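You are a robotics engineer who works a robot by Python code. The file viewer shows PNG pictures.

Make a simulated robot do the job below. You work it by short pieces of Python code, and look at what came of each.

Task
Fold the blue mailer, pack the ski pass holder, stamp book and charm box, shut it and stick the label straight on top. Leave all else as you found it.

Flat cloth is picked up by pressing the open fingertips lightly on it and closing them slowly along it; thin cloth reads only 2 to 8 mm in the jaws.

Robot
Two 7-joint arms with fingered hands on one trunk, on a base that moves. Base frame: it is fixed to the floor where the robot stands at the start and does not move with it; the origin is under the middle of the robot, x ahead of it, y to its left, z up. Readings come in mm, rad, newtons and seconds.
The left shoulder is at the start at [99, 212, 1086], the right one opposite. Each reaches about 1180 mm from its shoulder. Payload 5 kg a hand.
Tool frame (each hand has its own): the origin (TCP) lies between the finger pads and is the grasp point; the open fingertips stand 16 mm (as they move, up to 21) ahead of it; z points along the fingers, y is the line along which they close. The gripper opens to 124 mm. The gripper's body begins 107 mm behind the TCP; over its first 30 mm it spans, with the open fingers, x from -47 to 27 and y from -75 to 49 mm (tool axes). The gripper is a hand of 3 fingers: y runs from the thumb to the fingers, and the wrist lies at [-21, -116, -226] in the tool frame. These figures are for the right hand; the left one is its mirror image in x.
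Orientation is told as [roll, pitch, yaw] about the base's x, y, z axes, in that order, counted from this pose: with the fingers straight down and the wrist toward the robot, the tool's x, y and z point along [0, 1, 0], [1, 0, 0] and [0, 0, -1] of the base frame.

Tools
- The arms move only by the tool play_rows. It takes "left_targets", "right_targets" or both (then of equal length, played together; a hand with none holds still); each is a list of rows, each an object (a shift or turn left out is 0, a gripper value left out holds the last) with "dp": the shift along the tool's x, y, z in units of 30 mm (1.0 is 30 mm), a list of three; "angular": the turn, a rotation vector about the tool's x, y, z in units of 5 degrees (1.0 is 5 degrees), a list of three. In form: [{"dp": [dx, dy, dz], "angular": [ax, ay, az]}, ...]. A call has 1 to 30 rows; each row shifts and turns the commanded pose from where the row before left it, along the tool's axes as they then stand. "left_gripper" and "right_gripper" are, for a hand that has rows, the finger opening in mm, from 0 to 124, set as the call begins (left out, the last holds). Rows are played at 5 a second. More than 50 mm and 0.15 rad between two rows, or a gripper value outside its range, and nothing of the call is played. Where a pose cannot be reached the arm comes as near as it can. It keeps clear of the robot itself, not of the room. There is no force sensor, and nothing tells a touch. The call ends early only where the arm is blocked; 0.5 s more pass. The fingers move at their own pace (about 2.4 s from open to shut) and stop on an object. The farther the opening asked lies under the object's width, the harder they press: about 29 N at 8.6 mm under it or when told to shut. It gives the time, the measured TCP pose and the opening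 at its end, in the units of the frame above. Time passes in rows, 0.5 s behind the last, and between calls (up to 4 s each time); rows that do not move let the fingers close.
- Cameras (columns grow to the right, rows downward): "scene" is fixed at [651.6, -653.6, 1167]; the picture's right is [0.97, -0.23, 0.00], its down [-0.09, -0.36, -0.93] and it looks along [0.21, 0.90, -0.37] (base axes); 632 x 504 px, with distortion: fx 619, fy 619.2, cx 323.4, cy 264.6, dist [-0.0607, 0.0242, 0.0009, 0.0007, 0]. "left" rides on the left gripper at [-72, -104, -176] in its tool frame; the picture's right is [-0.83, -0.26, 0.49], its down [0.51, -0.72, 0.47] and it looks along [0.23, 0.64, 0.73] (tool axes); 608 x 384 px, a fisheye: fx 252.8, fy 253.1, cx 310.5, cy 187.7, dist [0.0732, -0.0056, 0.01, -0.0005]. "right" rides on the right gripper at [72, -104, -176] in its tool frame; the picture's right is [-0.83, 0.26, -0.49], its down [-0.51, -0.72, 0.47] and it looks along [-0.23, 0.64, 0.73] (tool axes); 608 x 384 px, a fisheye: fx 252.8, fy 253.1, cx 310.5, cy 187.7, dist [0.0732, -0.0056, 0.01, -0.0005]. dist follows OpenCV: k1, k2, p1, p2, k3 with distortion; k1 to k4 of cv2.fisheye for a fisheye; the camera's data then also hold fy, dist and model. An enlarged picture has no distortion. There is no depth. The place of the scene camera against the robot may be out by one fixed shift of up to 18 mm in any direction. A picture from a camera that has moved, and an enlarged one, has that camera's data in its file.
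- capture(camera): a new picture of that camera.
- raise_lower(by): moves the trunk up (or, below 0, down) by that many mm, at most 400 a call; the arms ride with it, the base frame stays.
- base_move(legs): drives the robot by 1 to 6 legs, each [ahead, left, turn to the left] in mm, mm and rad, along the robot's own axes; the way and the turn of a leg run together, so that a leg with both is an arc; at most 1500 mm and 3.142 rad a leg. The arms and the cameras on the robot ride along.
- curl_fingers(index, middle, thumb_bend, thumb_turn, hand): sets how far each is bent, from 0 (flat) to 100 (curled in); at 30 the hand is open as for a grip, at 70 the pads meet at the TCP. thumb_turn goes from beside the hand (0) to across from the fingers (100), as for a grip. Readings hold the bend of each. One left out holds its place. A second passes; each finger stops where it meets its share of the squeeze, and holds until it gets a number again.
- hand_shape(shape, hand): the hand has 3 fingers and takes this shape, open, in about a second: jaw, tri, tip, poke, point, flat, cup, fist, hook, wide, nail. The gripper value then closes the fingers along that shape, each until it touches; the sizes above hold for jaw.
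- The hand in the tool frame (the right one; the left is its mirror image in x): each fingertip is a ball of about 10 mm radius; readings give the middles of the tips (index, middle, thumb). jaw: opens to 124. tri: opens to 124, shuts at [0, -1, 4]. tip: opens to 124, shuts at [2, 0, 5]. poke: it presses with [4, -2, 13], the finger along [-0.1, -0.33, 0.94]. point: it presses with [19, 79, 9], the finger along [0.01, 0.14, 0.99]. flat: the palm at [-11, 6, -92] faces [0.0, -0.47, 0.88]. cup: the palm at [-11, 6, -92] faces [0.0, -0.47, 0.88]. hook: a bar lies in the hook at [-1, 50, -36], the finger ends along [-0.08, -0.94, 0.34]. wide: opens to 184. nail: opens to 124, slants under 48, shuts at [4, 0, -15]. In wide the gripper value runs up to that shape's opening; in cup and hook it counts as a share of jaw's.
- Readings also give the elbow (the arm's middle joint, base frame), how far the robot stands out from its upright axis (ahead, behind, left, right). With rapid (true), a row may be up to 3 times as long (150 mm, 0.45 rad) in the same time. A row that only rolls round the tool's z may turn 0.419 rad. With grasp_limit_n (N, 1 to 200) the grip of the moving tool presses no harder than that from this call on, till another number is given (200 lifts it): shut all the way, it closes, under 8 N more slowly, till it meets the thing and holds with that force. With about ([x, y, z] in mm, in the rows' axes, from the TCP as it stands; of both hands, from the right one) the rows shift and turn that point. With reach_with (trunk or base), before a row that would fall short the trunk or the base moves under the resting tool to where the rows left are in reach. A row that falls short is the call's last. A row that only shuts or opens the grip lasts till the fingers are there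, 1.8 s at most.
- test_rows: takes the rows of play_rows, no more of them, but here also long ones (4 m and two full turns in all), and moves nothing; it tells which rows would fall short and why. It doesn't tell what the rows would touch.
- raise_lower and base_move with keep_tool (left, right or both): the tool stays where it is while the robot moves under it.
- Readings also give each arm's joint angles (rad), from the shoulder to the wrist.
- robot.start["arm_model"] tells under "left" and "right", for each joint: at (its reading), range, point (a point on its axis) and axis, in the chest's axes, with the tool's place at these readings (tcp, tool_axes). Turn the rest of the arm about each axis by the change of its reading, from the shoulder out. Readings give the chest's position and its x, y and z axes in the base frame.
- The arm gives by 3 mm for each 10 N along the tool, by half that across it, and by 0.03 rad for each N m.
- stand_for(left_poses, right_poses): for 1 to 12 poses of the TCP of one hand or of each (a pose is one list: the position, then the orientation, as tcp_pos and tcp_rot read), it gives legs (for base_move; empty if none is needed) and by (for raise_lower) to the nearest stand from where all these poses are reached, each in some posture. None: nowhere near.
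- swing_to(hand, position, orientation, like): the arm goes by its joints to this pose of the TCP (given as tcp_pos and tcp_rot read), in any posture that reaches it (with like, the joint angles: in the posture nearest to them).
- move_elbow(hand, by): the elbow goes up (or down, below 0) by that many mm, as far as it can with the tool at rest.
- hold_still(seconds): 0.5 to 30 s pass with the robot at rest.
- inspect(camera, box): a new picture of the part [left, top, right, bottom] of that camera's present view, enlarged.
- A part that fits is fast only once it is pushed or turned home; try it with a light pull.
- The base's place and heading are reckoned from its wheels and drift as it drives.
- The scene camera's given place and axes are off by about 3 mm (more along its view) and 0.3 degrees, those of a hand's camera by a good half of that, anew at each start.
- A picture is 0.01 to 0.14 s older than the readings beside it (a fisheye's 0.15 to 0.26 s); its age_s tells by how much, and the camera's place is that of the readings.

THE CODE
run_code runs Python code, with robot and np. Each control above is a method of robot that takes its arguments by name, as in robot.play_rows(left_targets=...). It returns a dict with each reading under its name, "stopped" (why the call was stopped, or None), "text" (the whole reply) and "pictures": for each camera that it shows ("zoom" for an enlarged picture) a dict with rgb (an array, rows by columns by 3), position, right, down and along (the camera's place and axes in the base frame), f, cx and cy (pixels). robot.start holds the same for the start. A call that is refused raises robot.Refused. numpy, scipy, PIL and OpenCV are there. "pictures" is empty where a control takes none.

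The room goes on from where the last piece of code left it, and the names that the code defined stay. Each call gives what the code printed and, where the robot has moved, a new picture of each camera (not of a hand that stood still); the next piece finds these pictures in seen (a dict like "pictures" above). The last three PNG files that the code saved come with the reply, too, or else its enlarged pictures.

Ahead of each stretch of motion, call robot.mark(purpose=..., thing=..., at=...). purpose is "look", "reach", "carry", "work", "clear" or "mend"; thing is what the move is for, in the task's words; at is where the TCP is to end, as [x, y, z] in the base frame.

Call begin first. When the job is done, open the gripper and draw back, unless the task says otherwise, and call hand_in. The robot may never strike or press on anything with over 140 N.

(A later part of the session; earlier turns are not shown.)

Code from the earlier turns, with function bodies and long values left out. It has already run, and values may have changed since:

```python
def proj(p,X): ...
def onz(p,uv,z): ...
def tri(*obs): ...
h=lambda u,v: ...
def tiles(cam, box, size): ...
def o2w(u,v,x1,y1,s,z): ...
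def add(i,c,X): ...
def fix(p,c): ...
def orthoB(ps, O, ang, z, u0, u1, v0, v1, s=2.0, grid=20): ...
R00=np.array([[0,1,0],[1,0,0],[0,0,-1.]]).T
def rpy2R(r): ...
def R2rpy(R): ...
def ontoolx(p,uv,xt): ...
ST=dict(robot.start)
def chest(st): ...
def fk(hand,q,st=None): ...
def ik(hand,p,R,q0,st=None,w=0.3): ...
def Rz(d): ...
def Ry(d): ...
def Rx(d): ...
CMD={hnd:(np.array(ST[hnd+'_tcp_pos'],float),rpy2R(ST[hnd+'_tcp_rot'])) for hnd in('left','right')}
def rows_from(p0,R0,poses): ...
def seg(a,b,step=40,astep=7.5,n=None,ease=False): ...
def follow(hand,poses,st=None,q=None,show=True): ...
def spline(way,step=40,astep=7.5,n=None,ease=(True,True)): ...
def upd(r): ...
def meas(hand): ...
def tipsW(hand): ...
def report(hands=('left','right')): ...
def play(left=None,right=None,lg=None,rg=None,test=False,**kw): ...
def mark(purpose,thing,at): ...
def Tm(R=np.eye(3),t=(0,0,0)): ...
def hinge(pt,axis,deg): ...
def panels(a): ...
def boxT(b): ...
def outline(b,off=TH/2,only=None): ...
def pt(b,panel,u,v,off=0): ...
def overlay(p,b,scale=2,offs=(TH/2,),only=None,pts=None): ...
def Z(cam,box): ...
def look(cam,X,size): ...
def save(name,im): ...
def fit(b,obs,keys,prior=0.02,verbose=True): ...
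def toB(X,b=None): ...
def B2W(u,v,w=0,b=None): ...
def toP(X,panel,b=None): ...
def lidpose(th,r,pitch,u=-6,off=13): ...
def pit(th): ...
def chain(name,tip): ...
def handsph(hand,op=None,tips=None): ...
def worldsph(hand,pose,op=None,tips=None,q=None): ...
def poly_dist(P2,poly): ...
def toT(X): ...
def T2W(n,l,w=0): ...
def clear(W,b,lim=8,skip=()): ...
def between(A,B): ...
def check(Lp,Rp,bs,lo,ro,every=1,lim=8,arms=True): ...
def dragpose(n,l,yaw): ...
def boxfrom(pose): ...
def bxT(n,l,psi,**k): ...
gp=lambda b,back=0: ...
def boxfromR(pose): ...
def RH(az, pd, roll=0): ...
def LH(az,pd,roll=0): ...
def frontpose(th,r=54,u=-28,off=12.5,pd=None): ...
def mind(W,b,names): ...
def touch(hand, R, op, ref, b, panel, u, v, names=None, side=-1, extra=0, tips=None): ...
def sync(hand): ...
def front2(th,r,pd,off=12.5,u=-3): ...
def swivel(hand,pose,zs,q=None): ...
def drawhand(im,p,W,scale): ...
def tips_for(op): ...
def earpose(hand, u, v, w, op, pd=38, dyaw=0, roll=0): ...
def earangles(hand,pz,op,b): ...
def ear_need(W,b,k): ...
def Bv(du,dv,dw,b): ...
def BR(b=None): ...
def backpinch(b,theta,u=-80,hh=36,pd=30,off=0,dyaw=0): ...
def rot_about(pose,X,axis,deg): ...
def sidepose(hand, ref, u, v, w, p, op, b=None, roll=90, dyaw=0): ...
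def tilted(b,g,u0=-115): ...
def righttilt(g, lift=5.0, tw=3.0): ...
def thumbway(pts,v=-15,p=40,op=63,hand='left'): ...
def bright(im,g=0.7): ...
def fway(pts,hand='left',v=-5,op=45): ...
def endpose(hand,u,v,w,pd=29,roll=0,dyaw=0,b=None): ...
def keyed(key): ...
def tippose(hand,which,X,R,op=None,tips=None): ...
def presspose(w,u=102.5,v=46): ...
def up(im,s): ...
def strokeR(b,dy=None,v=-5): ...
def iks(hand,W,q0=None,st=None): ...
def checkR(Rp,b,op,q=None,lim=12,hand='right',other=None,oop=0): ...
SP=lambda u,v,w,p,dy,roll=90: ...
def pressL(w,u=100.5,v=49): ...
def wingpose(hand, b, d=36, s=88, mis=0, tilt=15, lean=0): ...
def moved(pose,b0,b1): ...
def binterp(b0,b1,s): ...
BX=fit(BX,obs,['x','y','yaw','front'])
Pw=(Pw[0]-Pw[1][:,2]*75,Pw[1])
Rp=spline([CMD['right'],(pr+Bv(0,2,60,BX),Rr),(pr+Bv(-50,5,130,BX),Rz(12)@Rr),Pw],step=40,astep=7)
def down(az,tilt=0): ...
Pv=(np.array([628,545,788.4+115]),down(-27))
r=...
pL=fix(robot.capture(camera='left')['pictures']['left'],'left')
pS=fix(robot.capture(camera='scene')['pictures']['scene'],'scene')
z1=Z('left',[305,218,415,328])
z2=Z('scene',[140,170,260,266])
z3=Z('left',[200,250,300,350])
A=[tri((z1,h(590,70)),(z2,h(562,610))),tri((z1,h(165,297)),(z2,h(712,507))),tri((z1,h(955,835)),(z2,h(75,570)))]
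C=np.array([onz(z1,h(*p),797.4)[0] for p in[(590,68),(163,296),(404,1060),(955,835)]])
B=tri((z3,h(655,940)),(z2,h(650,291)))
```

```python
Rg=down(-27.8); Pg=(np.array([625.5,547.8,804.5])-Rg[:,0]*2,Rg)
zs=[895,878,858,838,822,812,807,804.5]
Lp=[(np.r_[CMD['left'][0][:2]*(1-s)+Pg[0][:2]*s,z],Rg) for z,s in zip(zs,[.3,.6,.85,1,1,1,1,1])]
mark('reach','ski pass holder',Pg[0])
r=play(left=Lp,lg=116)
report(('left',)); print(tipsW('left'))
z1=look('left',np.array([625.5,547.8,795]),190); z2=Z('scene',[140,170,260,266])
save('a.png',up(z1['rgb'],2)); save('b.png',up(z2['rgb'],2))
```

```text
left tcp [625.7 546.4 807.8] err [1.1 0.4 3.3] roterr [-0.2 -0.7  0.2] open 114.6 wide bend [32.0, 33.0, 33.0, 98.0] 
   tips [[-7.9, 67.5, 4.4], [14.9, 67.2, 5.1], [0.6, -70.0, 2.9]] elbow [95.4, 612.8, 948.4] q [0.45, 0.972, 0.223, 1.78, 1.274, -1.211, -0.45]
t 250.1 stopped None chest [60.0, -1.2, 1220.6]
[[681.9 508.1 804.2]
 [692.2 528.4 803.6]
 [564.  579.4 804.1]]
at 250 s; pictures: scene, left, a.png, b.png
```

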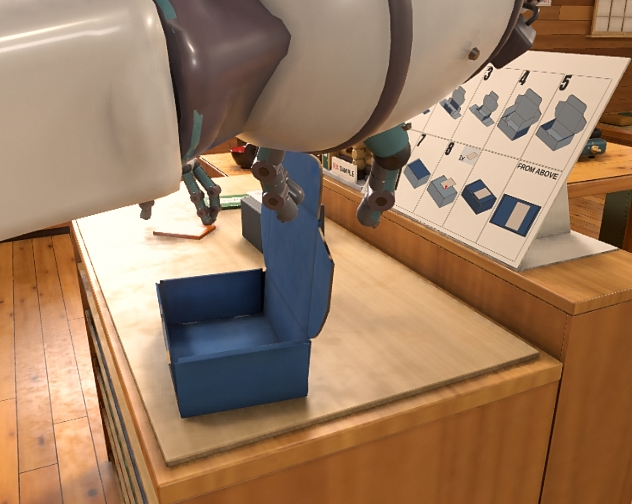

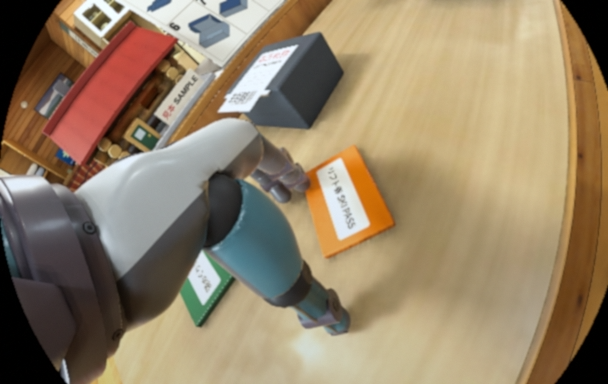

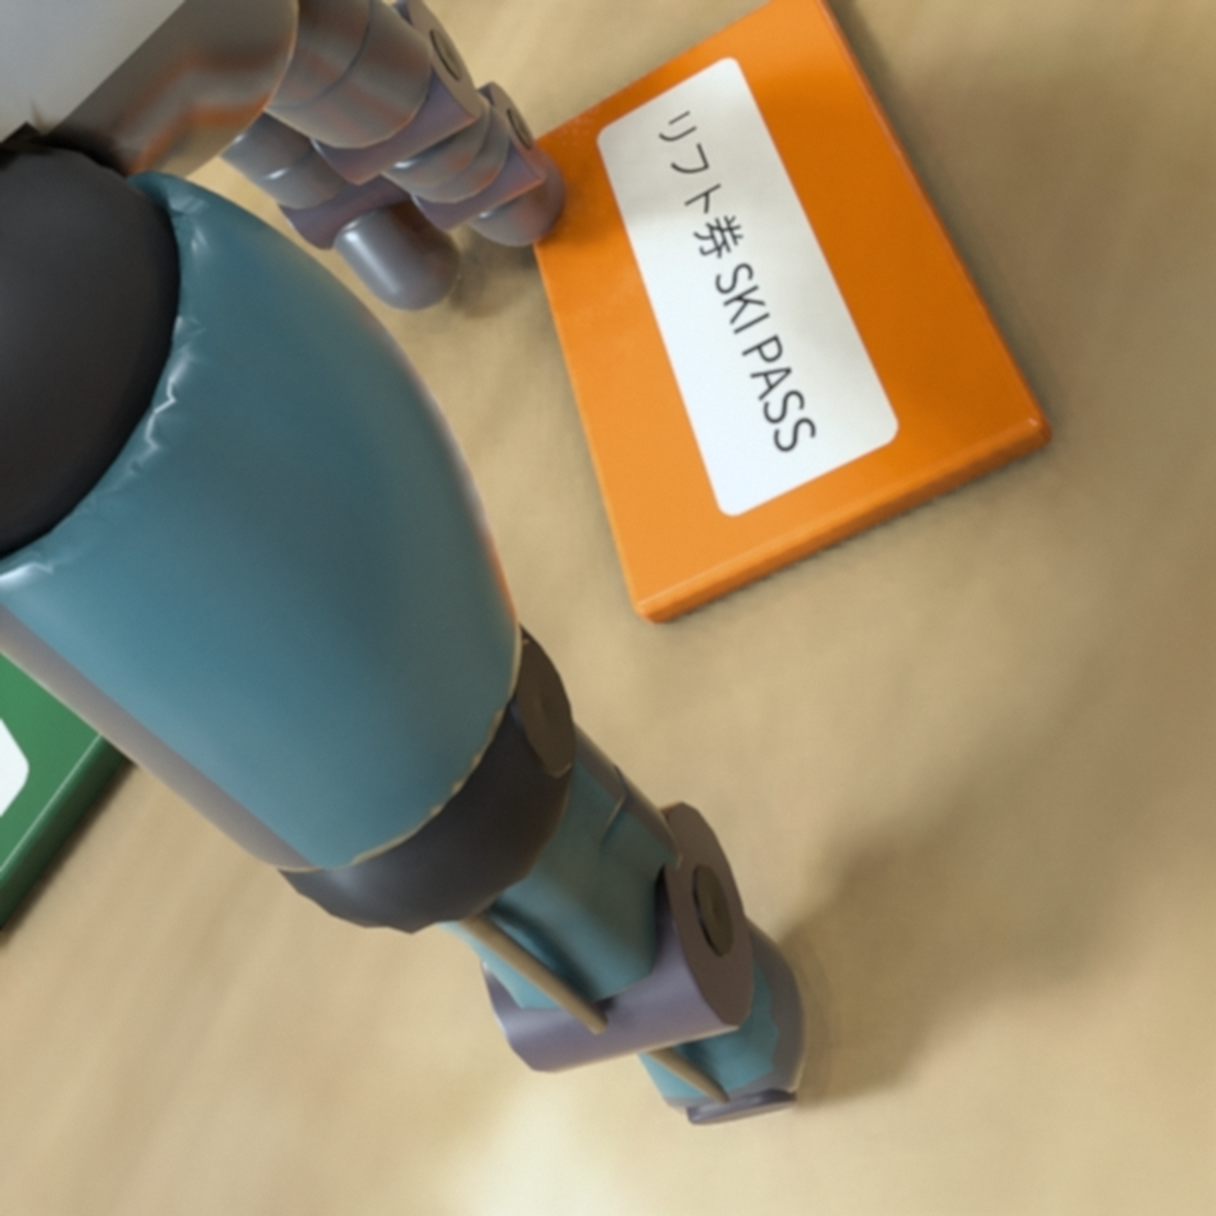

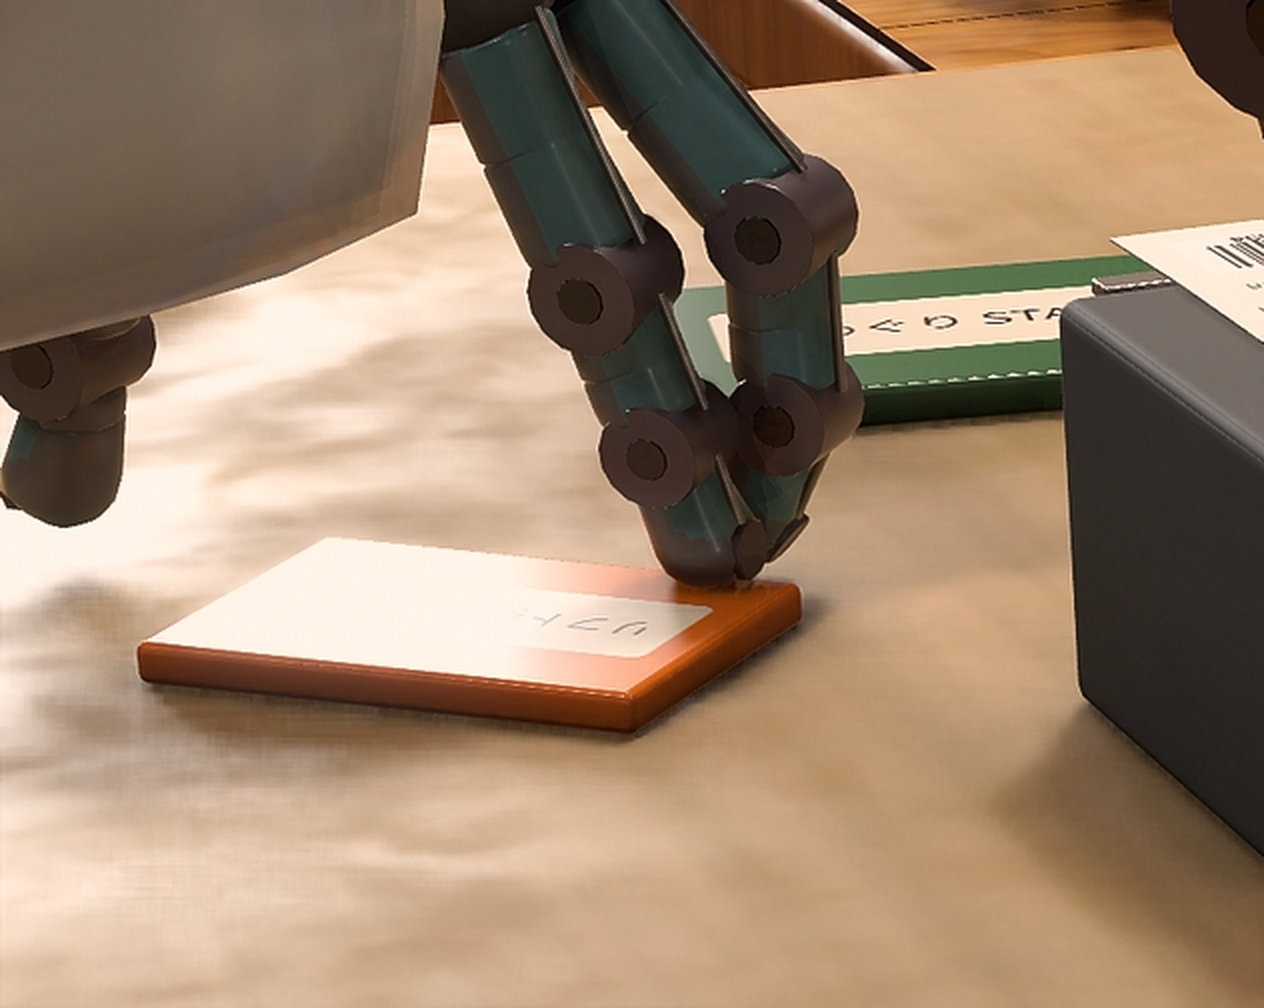

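```python
A=[tri((z1,h(1047,425)),(z2,h(138,645))),tri((z1,h(640,610)),(z2,h(326,538)))]
for a in A: print(a[0].round(1),a[1].round(1))
C=np.array([onz(z2,h(*p),795.2)[0] for p in[(632,692),(801,583),(326,538),(138,645)]]); print(C.round(1),C.mean(0), np.degrees(np.arctan2(*((C[0]-C[3]+C[1]-C[2])[1::-1]))))
print(ST['text'])
print(toT(tipsW('left')))
```

```text
[579.2 493.2 795. ] [0.2 0.2]
[612.8 550.2 795.4] [0.8 0.8]
[[664.5 445.1 795.2]
 [697.8 500.6 795.2]
 [612.1 549.4 795.2]
 [579.  492.4 795.2]] [638.4 496.9 795.2] -29.32858394490964
time: 250.1
left_tcp_pos: [625.7, 546.4, 807.8]
left_tcp_rot: [0.003, -0.012, -0.482]
left_opening: 114.6
left_shape: wide
left_bend: [32.0, 33.0, 33.0, 98.0]
left_fingertips: [[-7.9, 67.5, 4.4], [14.9, 67.2, 5.1], [0.6, -70.0, 2.9]]
left_joint angles: [0.45, 0.972, 0.223, 1.78, 1.274, -1.211, -0.45]
left_elbow: [95.4, 612.8, 948.4]
right_tcp_pos: [764.9, -148.1, 1014.0]
right_tcp_rot: [-0.339, -0.085, 2.727]
right_opening: 48.6
right_shape: wide
right_bend: [54.0, 54.0, 55.0, 100.0]
right_fingertips: [[9.2, 35.5, 5.8], [-14.7, 34.9, 4.8], [-0.3, -36.4, 3.0]]
right_joint angles: [1.841, 0.599, -1.101, 1.25, 2.096, -1.888, -2.019]
right_elbow: [482.7, -456.0, 1129.3]
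left joints allow a turn about the tool's z of: [2.793, -1.92]
trunk travel left (down, up): [-405.0, 158.0]
robot x, y, heading: [0.3, -2.5, 0.002]
stands out: [931.0, 270.0, 722.0, 549.0]
chest position: [60.0, -1.2, 1220.6]
chest axes: [[0.872, 0.0002, -0.4895], [-0.0001, 1.0, 0.0002], [0.4895, -0.0002, 0.872]]
[[228.7 387.1 804.2]
 [243.4 404.5 803.6]
 [130.2 483.4 804.1]]
at 250 s; pictures: none, as the robot has not moved
```

```python
Rg=down(-29.3); Pg=(np.array([638.7,497.2,804.0])-Rg[:,0]*2,Rg)
p0=CMD['left'][0]
Lp=spline([CMD['left'],(np.r_[p0[:2],820],Rg),(np.r_[(p0[:2]+Pg[0][:2])/2,826],Rg),(np.r_[Pg[0][:2],819],Rg),Pg],step=17); print(len(Lp))
mark('mend','ski pass holder',Pg[0])
r=play(left=Lp)
report(('left',)); print(tipsW('left'))
z1=look('left',np.array([638.7,497.2,795]),190); z2=Z('scene',[140,170,260,266])
save('a.png',up(z1['rgb'],2)); save('b.png',up(z2['rgb'],2))
```

```text
7
left tcp [638.2 496.7 803.9] err [ 0.5  1.2 -0.1] roterr [-0.2  0.   0.3] open 114.5 wide bend [32.0, 33.0, 33.0, 98.0] 
   tips [[-9.2, 68.1, 4.8], [14.9, 67.2, 5.1], [0.6, -70.0, 2.9]] elbow [113.9, 600.5, 937.0] q [0.52, 0.951, 0.127, 1.833, 1.218, -1.223, -0.372]
t 251.8 stopped None chest [59.8, 0.4, 1218.0]
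[[693.3 455.6 799.2]
 [704.2 477.1 798.8]
 [577.3 531.2 800.9]]
at 252 s; pictures: scene, left, a.png, b.png
```

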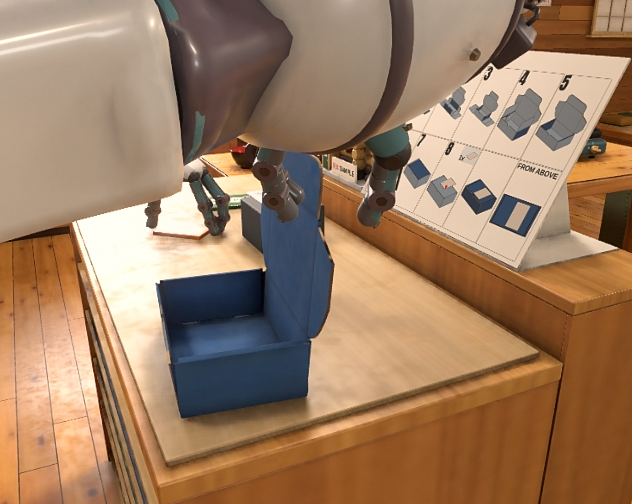

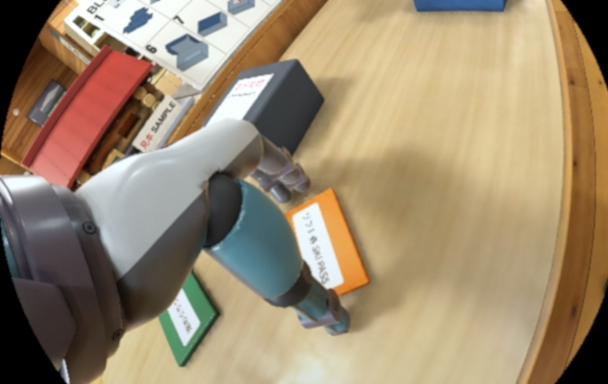

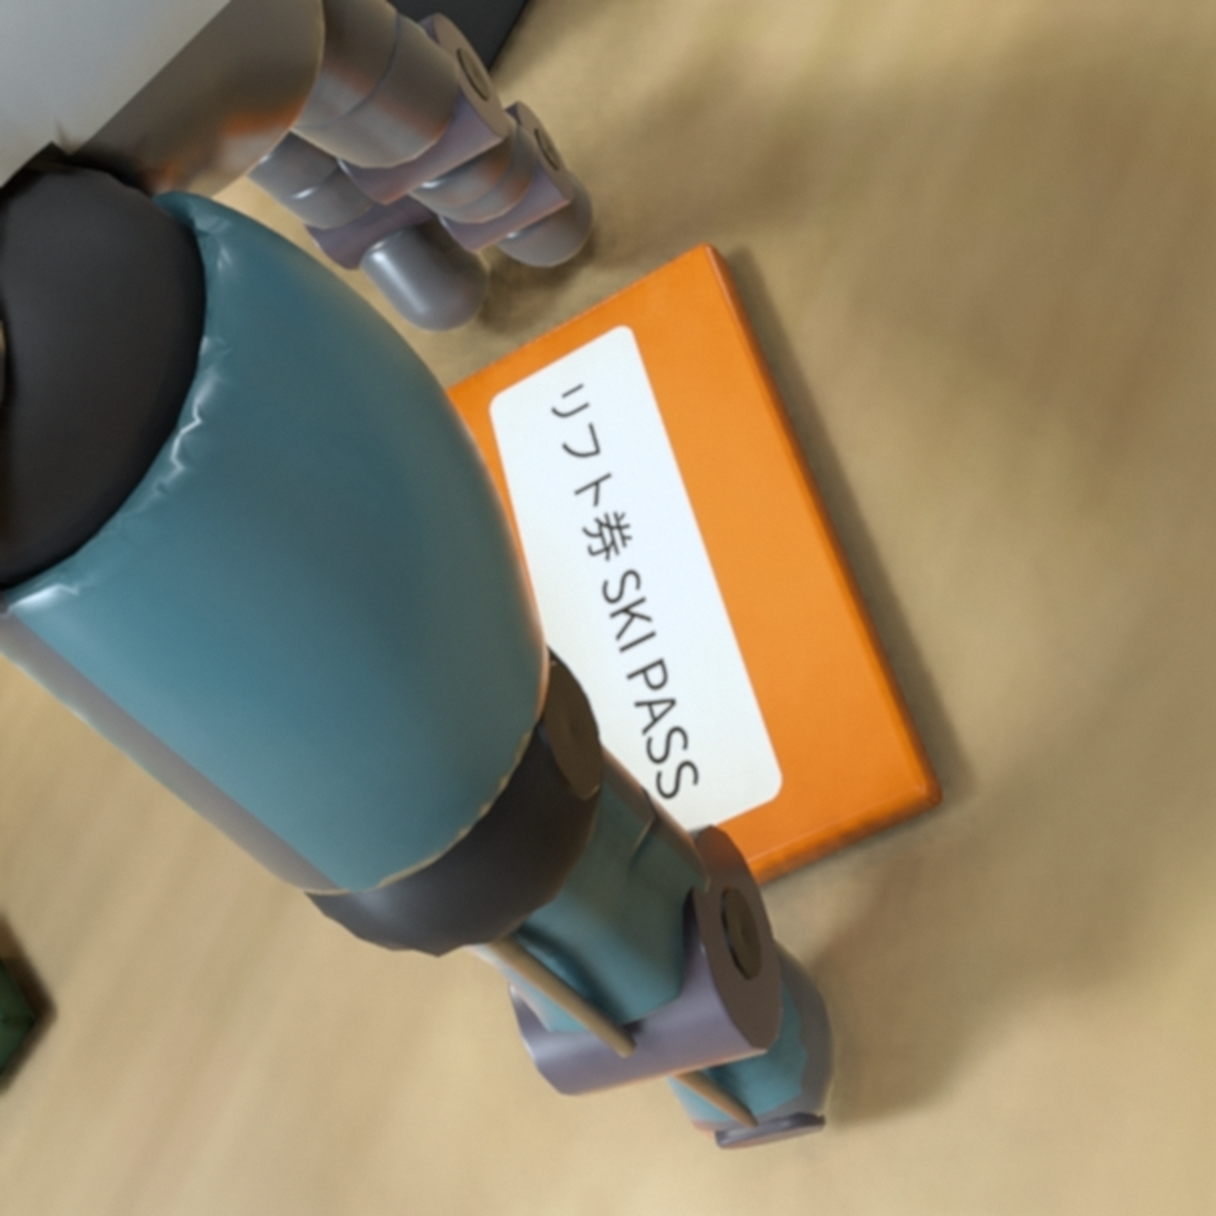

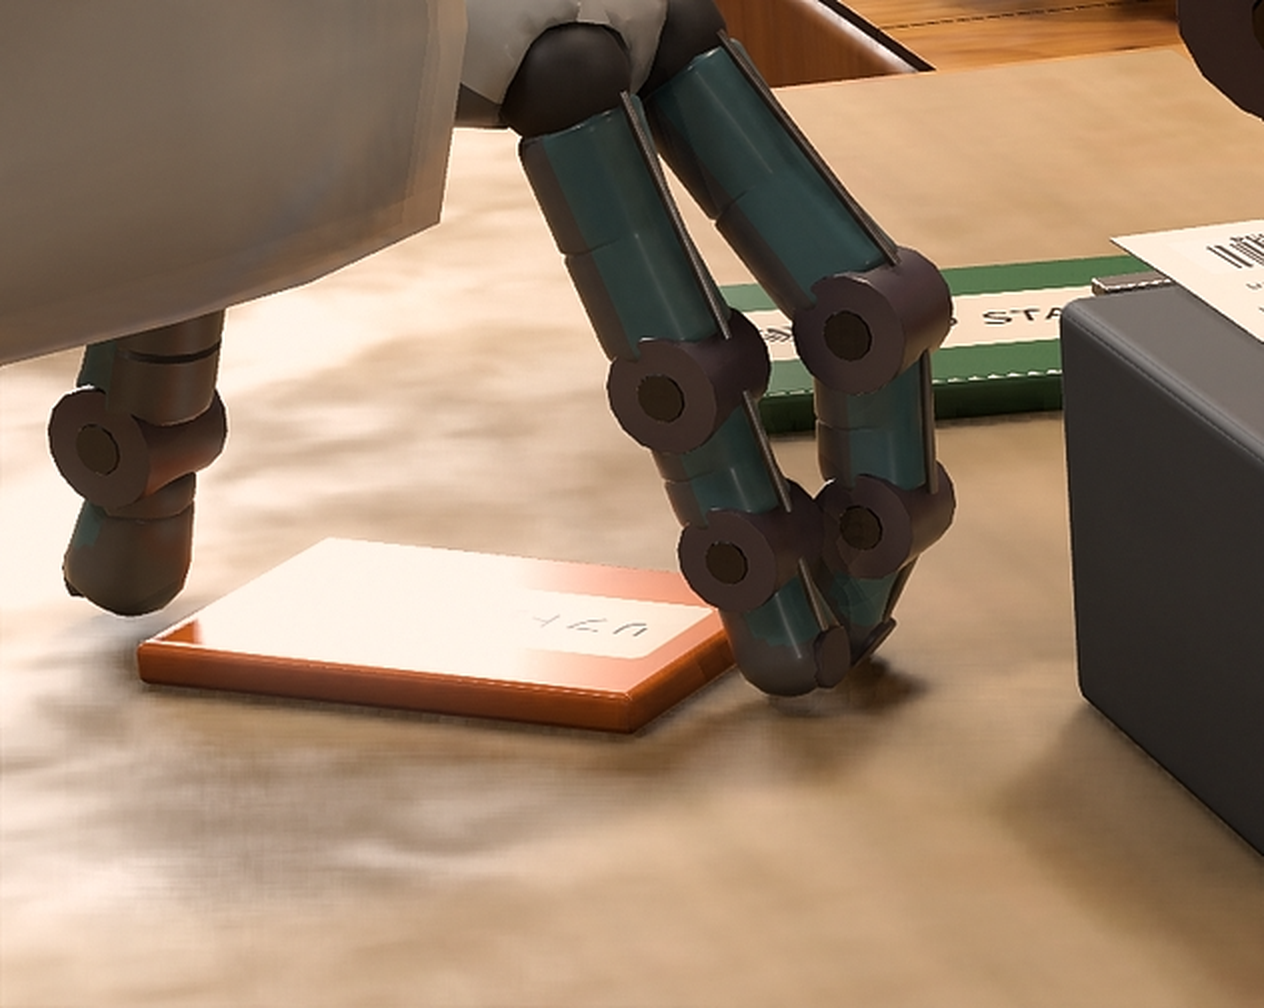

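```python
Rg2=Rz(-29.3)@Ry(-0.7)@R00
print((Rg2@np.array([0,-70,0.]))[2])
Pg2=(Pg[0]+[0,0,-1.8],Rg2)
mark('reach','ski pass holder',Pg2[0])
r=play(left=[Pg2]*4,lg=80,grasp_limit_n=14)
report(('left',))
mark('carry','ski pass holder',Pg2[0]+[0,0,30])
r=play(left=[(Pg2[0]+[0,0,dz],Rg2) for dz in (5,14,30)])
report(('left',)); print(tipsW('left'))
z1=look('left',CMD['left'][0],190); z2=Z('scene',[140,160,260,256])
save('a.png',up(z1['rgb'],2)); save('b.png',up(z2['rgb'],2))
```

```text
-0.8551900584673018
left tcp [638.  496.4 803.5] err [0.3 0.9 1.3] roterr [ 0.2 -0.1  0.1] open 94.4 wide bend [39.0, 39.0, 40.0, 99.0] 
   tips [[-8.2, 57.3, 4.4], [15.6, 57.7, 5.0], [0.3, -56.7, 3.5]] elbow [111.0, 604.1, 934.8] q [0.51, 0.948, 0.136, 1.836, 1.216, -1.213, -0.379]
t 253.1 stopped None chest [59.6, 0.0, 1218.0]
left tcp [636.9 495.2 832. ] err [-0.8 -0.3 -0.2] roterr [0.2 0.2 0.2] open 82.5 wide bend [42.0, 42.0, 44.0, 99.0] 
   tips [[-8.1, 52.6, 5.2], [14.7, 50.9, 5.8], [-0.2, -51.3, 2.6]] elbow [118.0, 611.9, 948.2] q [0.529, 0.976, 0.148, 1.857, 1.239, -1.246, -0.349]
t 254.3 stopped None chest [60.0, 0.1, 1218.0]
[[679.  462.5 827.2]
 [688.6 483.3 826.6]
 [592.  520.  829. ]]
at 254 s; pictures: scene, left, a.png, b.png
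```

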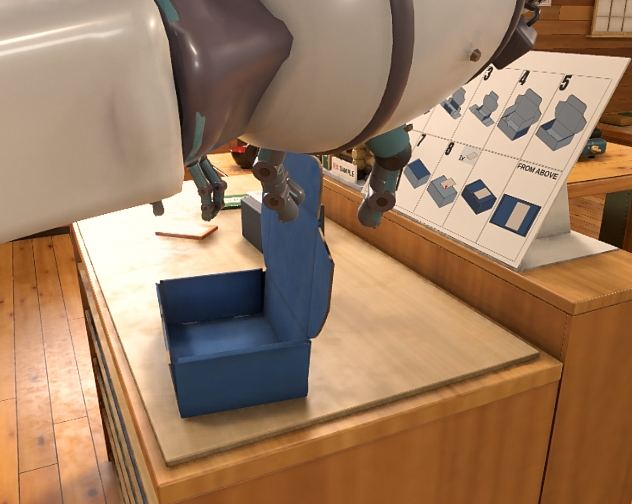

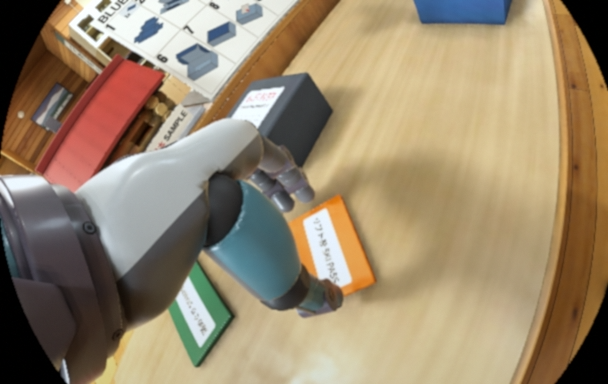

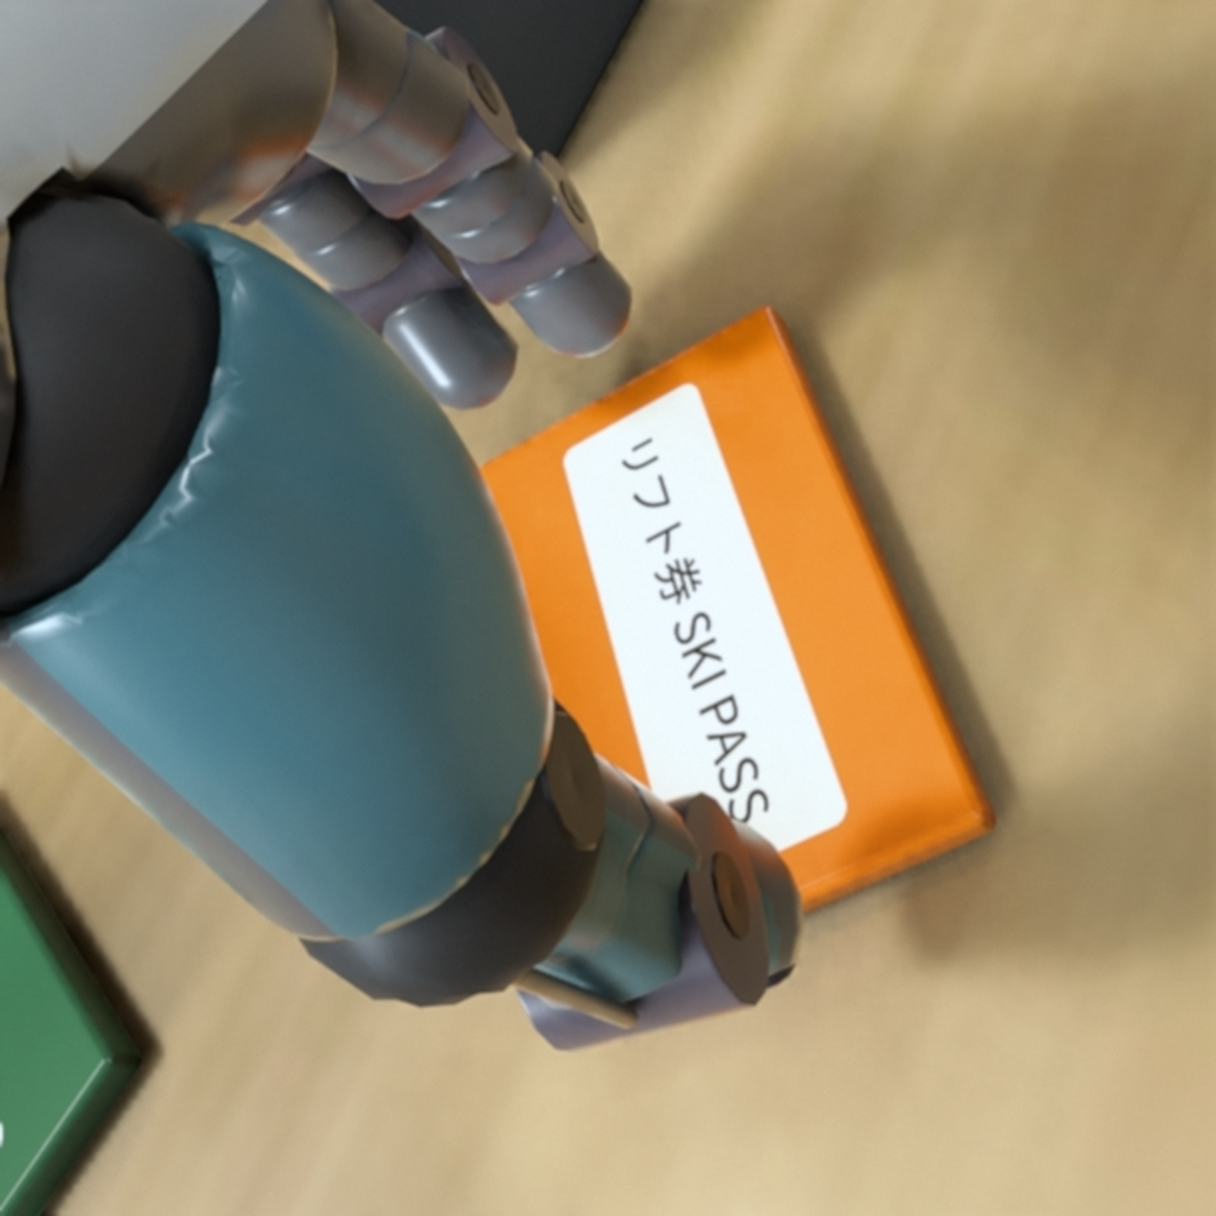

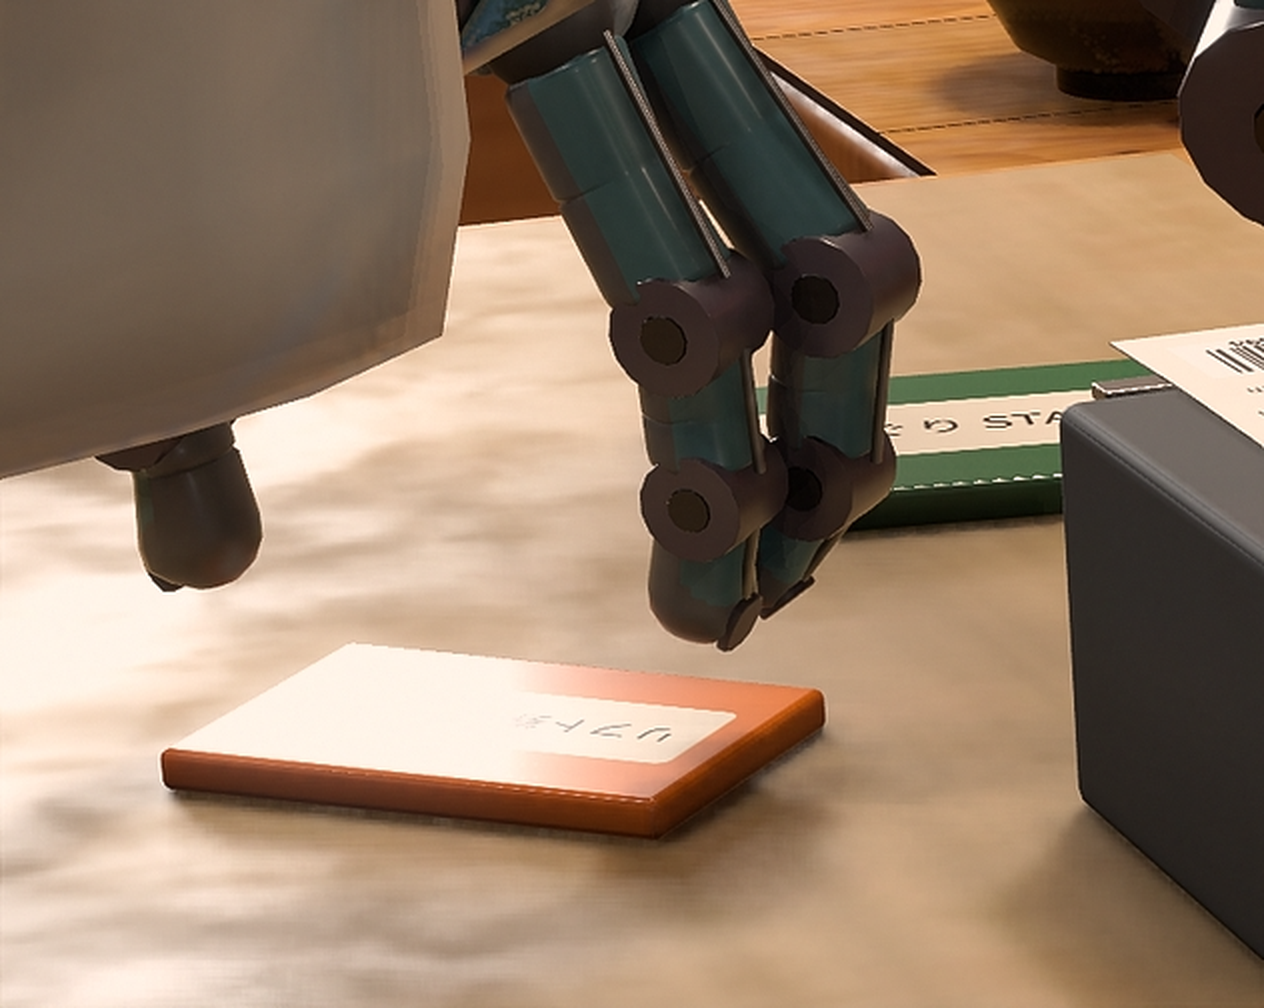

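```python
C=np.array([onz(z2,h(*p),795.2)[0] for p in[(655,798),(823,688),(350,644),(162,750)]]); print(C.round(1),C.mean(0), np.degrees(np.arctan2(*((C[0]-C[3]+C[1]-C[2])[1::-1]))))
cs=C.mean(0)+[0.3,0.3,0]; az=np.degrees(np.arctan2(*((C[0]-C[3]+C[1]-C[2])[1::-1])))
Rg2=Rz(az)@Ry(-1.0)@R00
Pg2=(np.r_[cs[:2],799.8]-Rg2[:,0]*2,Rg2)
mark('mend','ski pass holder',Pg2[0])
r=play(left=[(np.r_[Pg2[0][:2],z],Rg2) for z in (828,820,811,804,801,799.8)],lg=110)
report(('left',)); print(tipsW('left'))
z2=Z('scene',[140,170,260,266]); save('a.png',up(z2['rgb'],2))
r=play(left=[Pg2]*5,lg=85,grasp_limit_n=9)
report(('left',)); print(tipsW('left'))
z2=Z('scene',[140,170,260,266]); save('b.png',up(z2['rgb'],2))
```

```text
[[668.3 443.1 795.2]
 [701.6 499.1 795.2]
 [616.4 547.2 795.2]
 [583.1 490.9 795.2]] [642.4 495.1 795.2] -29.361023332473525
left tcp [641.9 493.8 801.7] err [0.2 0.2 1.9] roterr [ 0.2 -0.4 -0.2] open 109.9 wide bend [35.0, 34.0, 35.0, 98.0] 
   tips [[-9.6, 65.2, 4.6], [15.5, 65.4, 5.6], [0.6, -65.4, 4.0]] elbow [114.0, 602.0, 931.2] q [0.517, 0.946, 0.126, 1.831, 1.22, -1.201, -0.389]
t 255.8 stopped None chest [60.8, -0.8, 1218.2]
[[694.  453.3 798.4]
 [706.5 475.  797.6]
 [585.4 526.6 796.3]]
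left tcp [640.  492.9 803.1] err [-1.7 -0.7  3.3] roterr [ 0.4 -0.2 -0.2] open 95.1 wide bend [40.0, 40.0, 39.0, 99.0] 
   tips [[-8.9, 54.9, 6.0], [15.2, 56.9, 4.7], [0.2, -59.3, 4.5]] elbow [115.2, 601.1, 936.7] q [0.52, 0.949, 0.122, 1.831, 1.22, -1.206, -0.386]
t 257.0 stopped None chest [60.4, -0.8, 1218.2]
[[683.5 458.1 798. ]
 [697.1 478.  799.5]
 [588.6 522.3 797.6]]
at 257 s; pictures: scene, left, a.png, b.png
```

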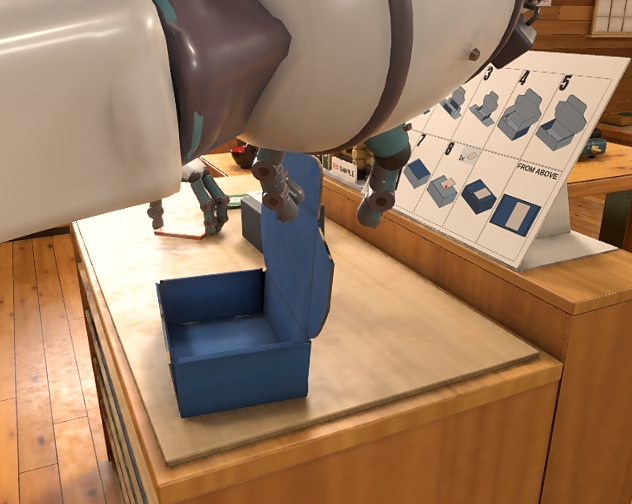

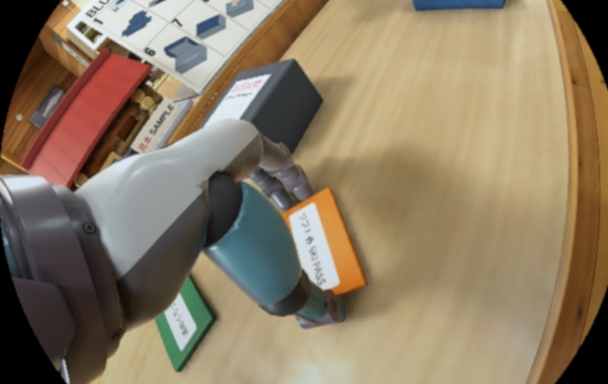

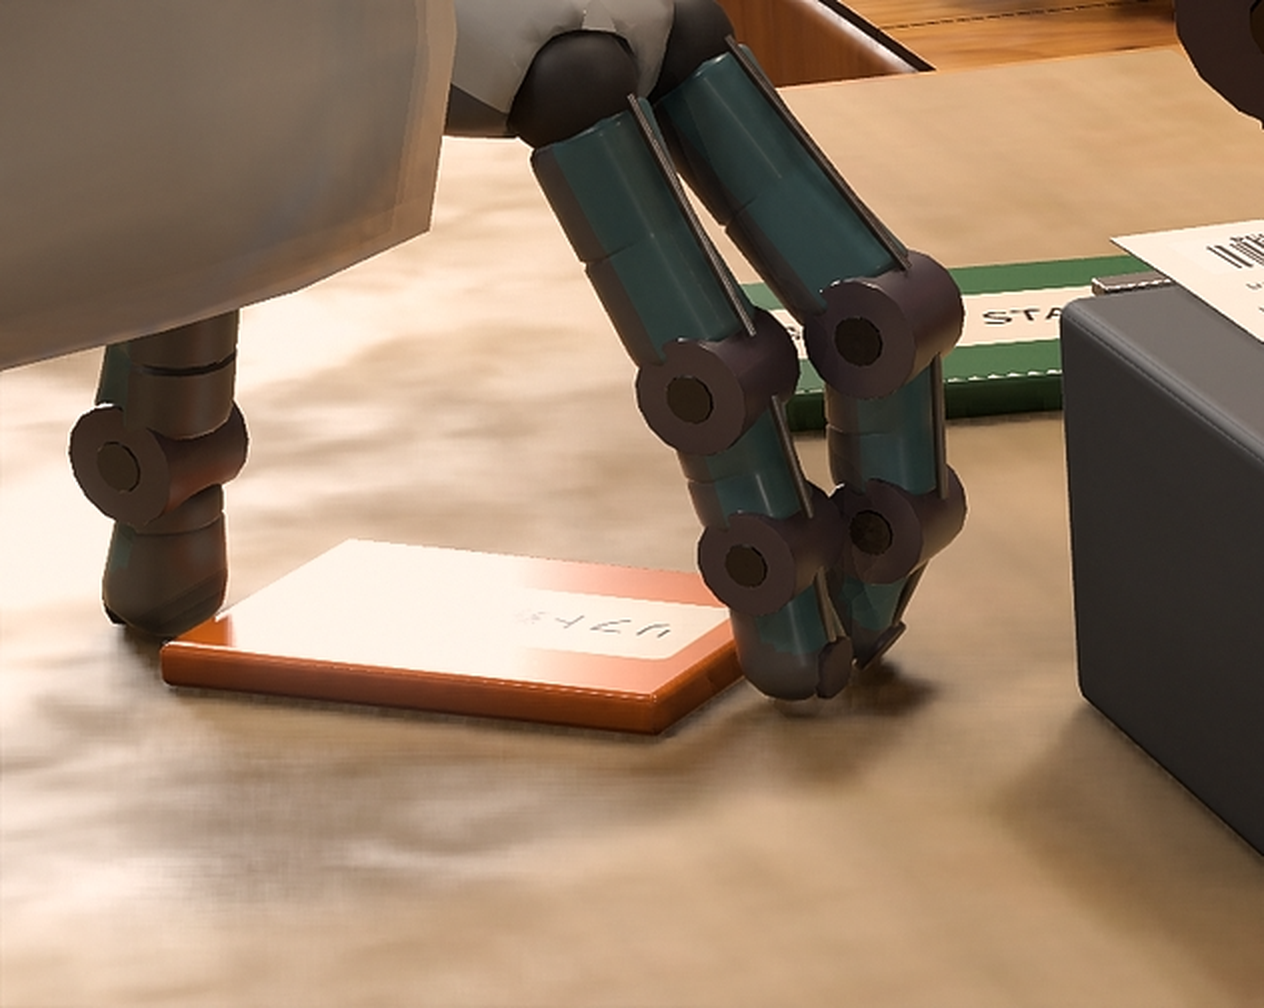

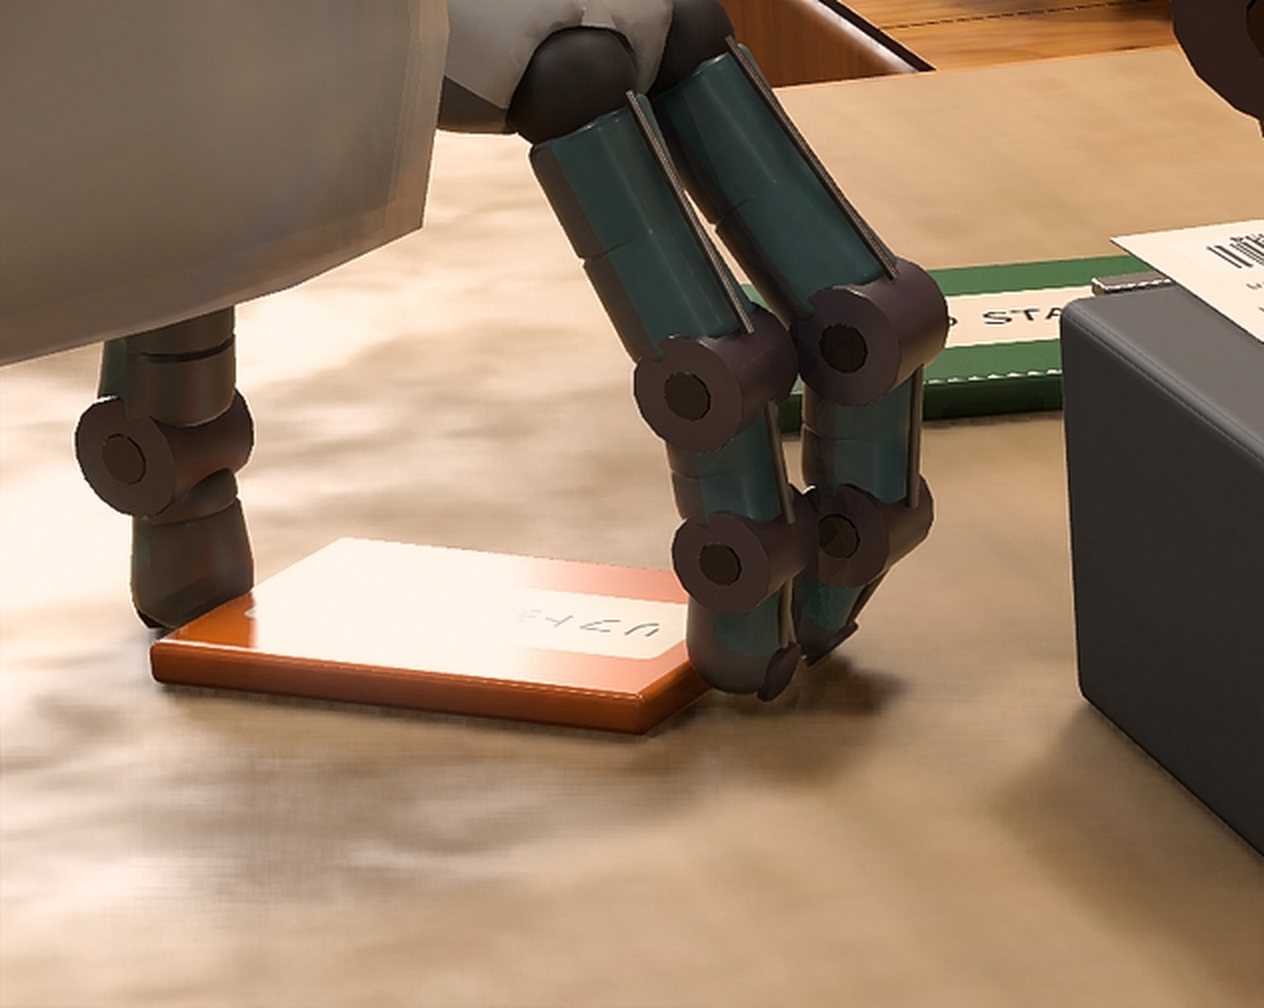

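```python
mark('carry','ski pass holder',Pg2[0]+[0,0,24])
r=play(left=[(Pg2[0]+[0,0,dz],Rg2) for dz in (3,6,10,16,24)])
report(('left',)); print(tipsW('left'))
z2=Z('scene',[140,165,260,261]); save('b.png',up(z2['rgb'],2))
```

```text
left tcp [641.3 493.2 824.1] err [-0.4 -0.4  0.3] roterr [ 0.4 -0.  -0.3] open 84.4 wide bend [44.0, 41.0, 43.0, 99.0] 
   tips [[-9.0, 49.2, 4.9], [15.0, 55.2, 5.1], [0.1, -54.3, 3.0]] elbow [117.7, 606.6, 942.7] q [0.532, 0.969, 0.133, 1.848, 1.237, -1.229, -0.365]
t 258.5 stopped None chest [61.2, -0.4, 1218.1]
[[679.7 461.  819.9]
 [696.8 478.9 819.9]
 [594.2 520.1 820.3]]
at 259 s; pictures: scene, left, b.png
```

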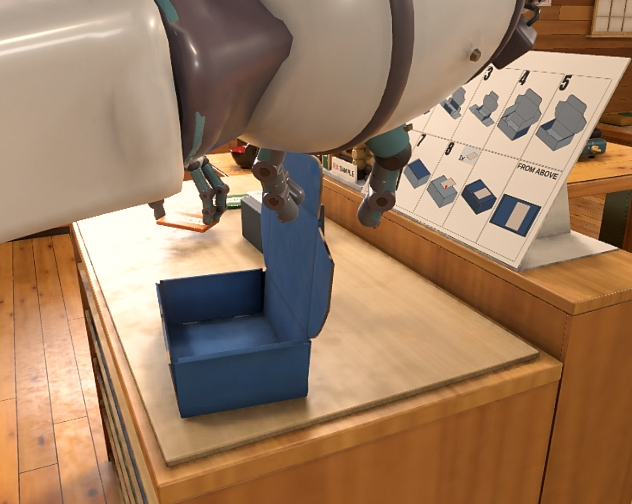

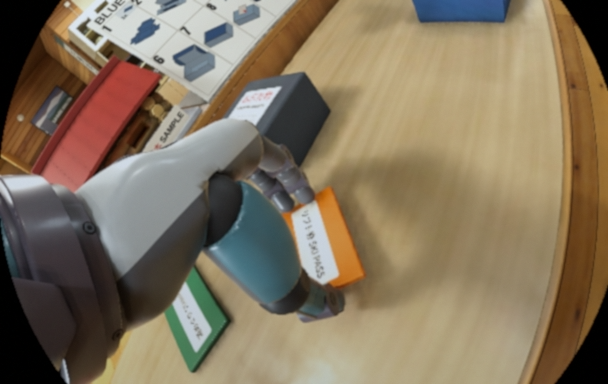

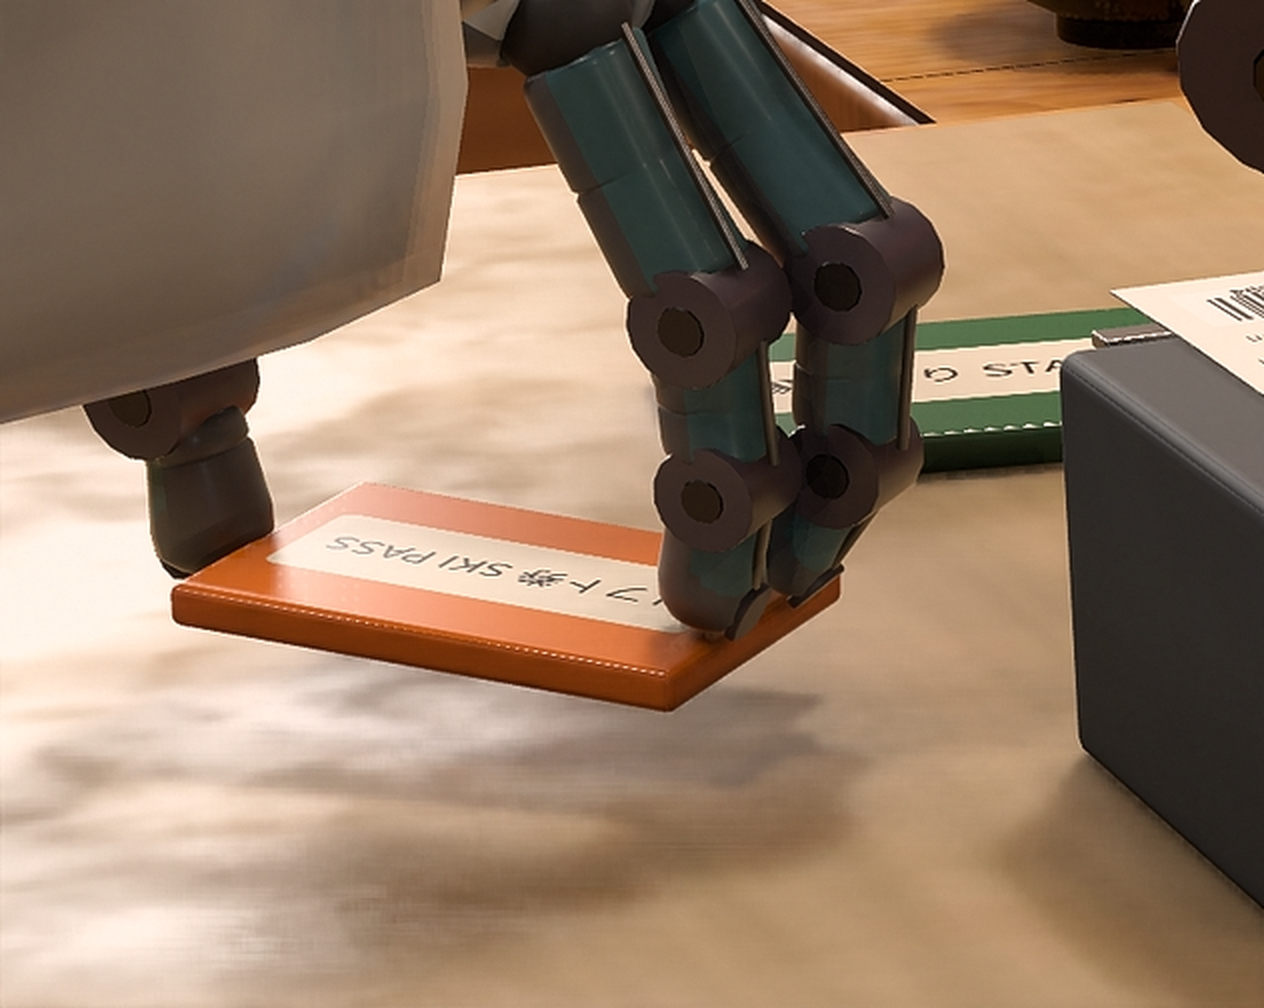

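```python
z2=Z('scene',[140,165,260,261]); save('b.png',up(z2['rgb'],2))
z1=look('left',CMD['left'][0],150); save('a.png',up(z1['rgb'],2))
```

```text
at 259 s; pictures: b.png, a.png
```

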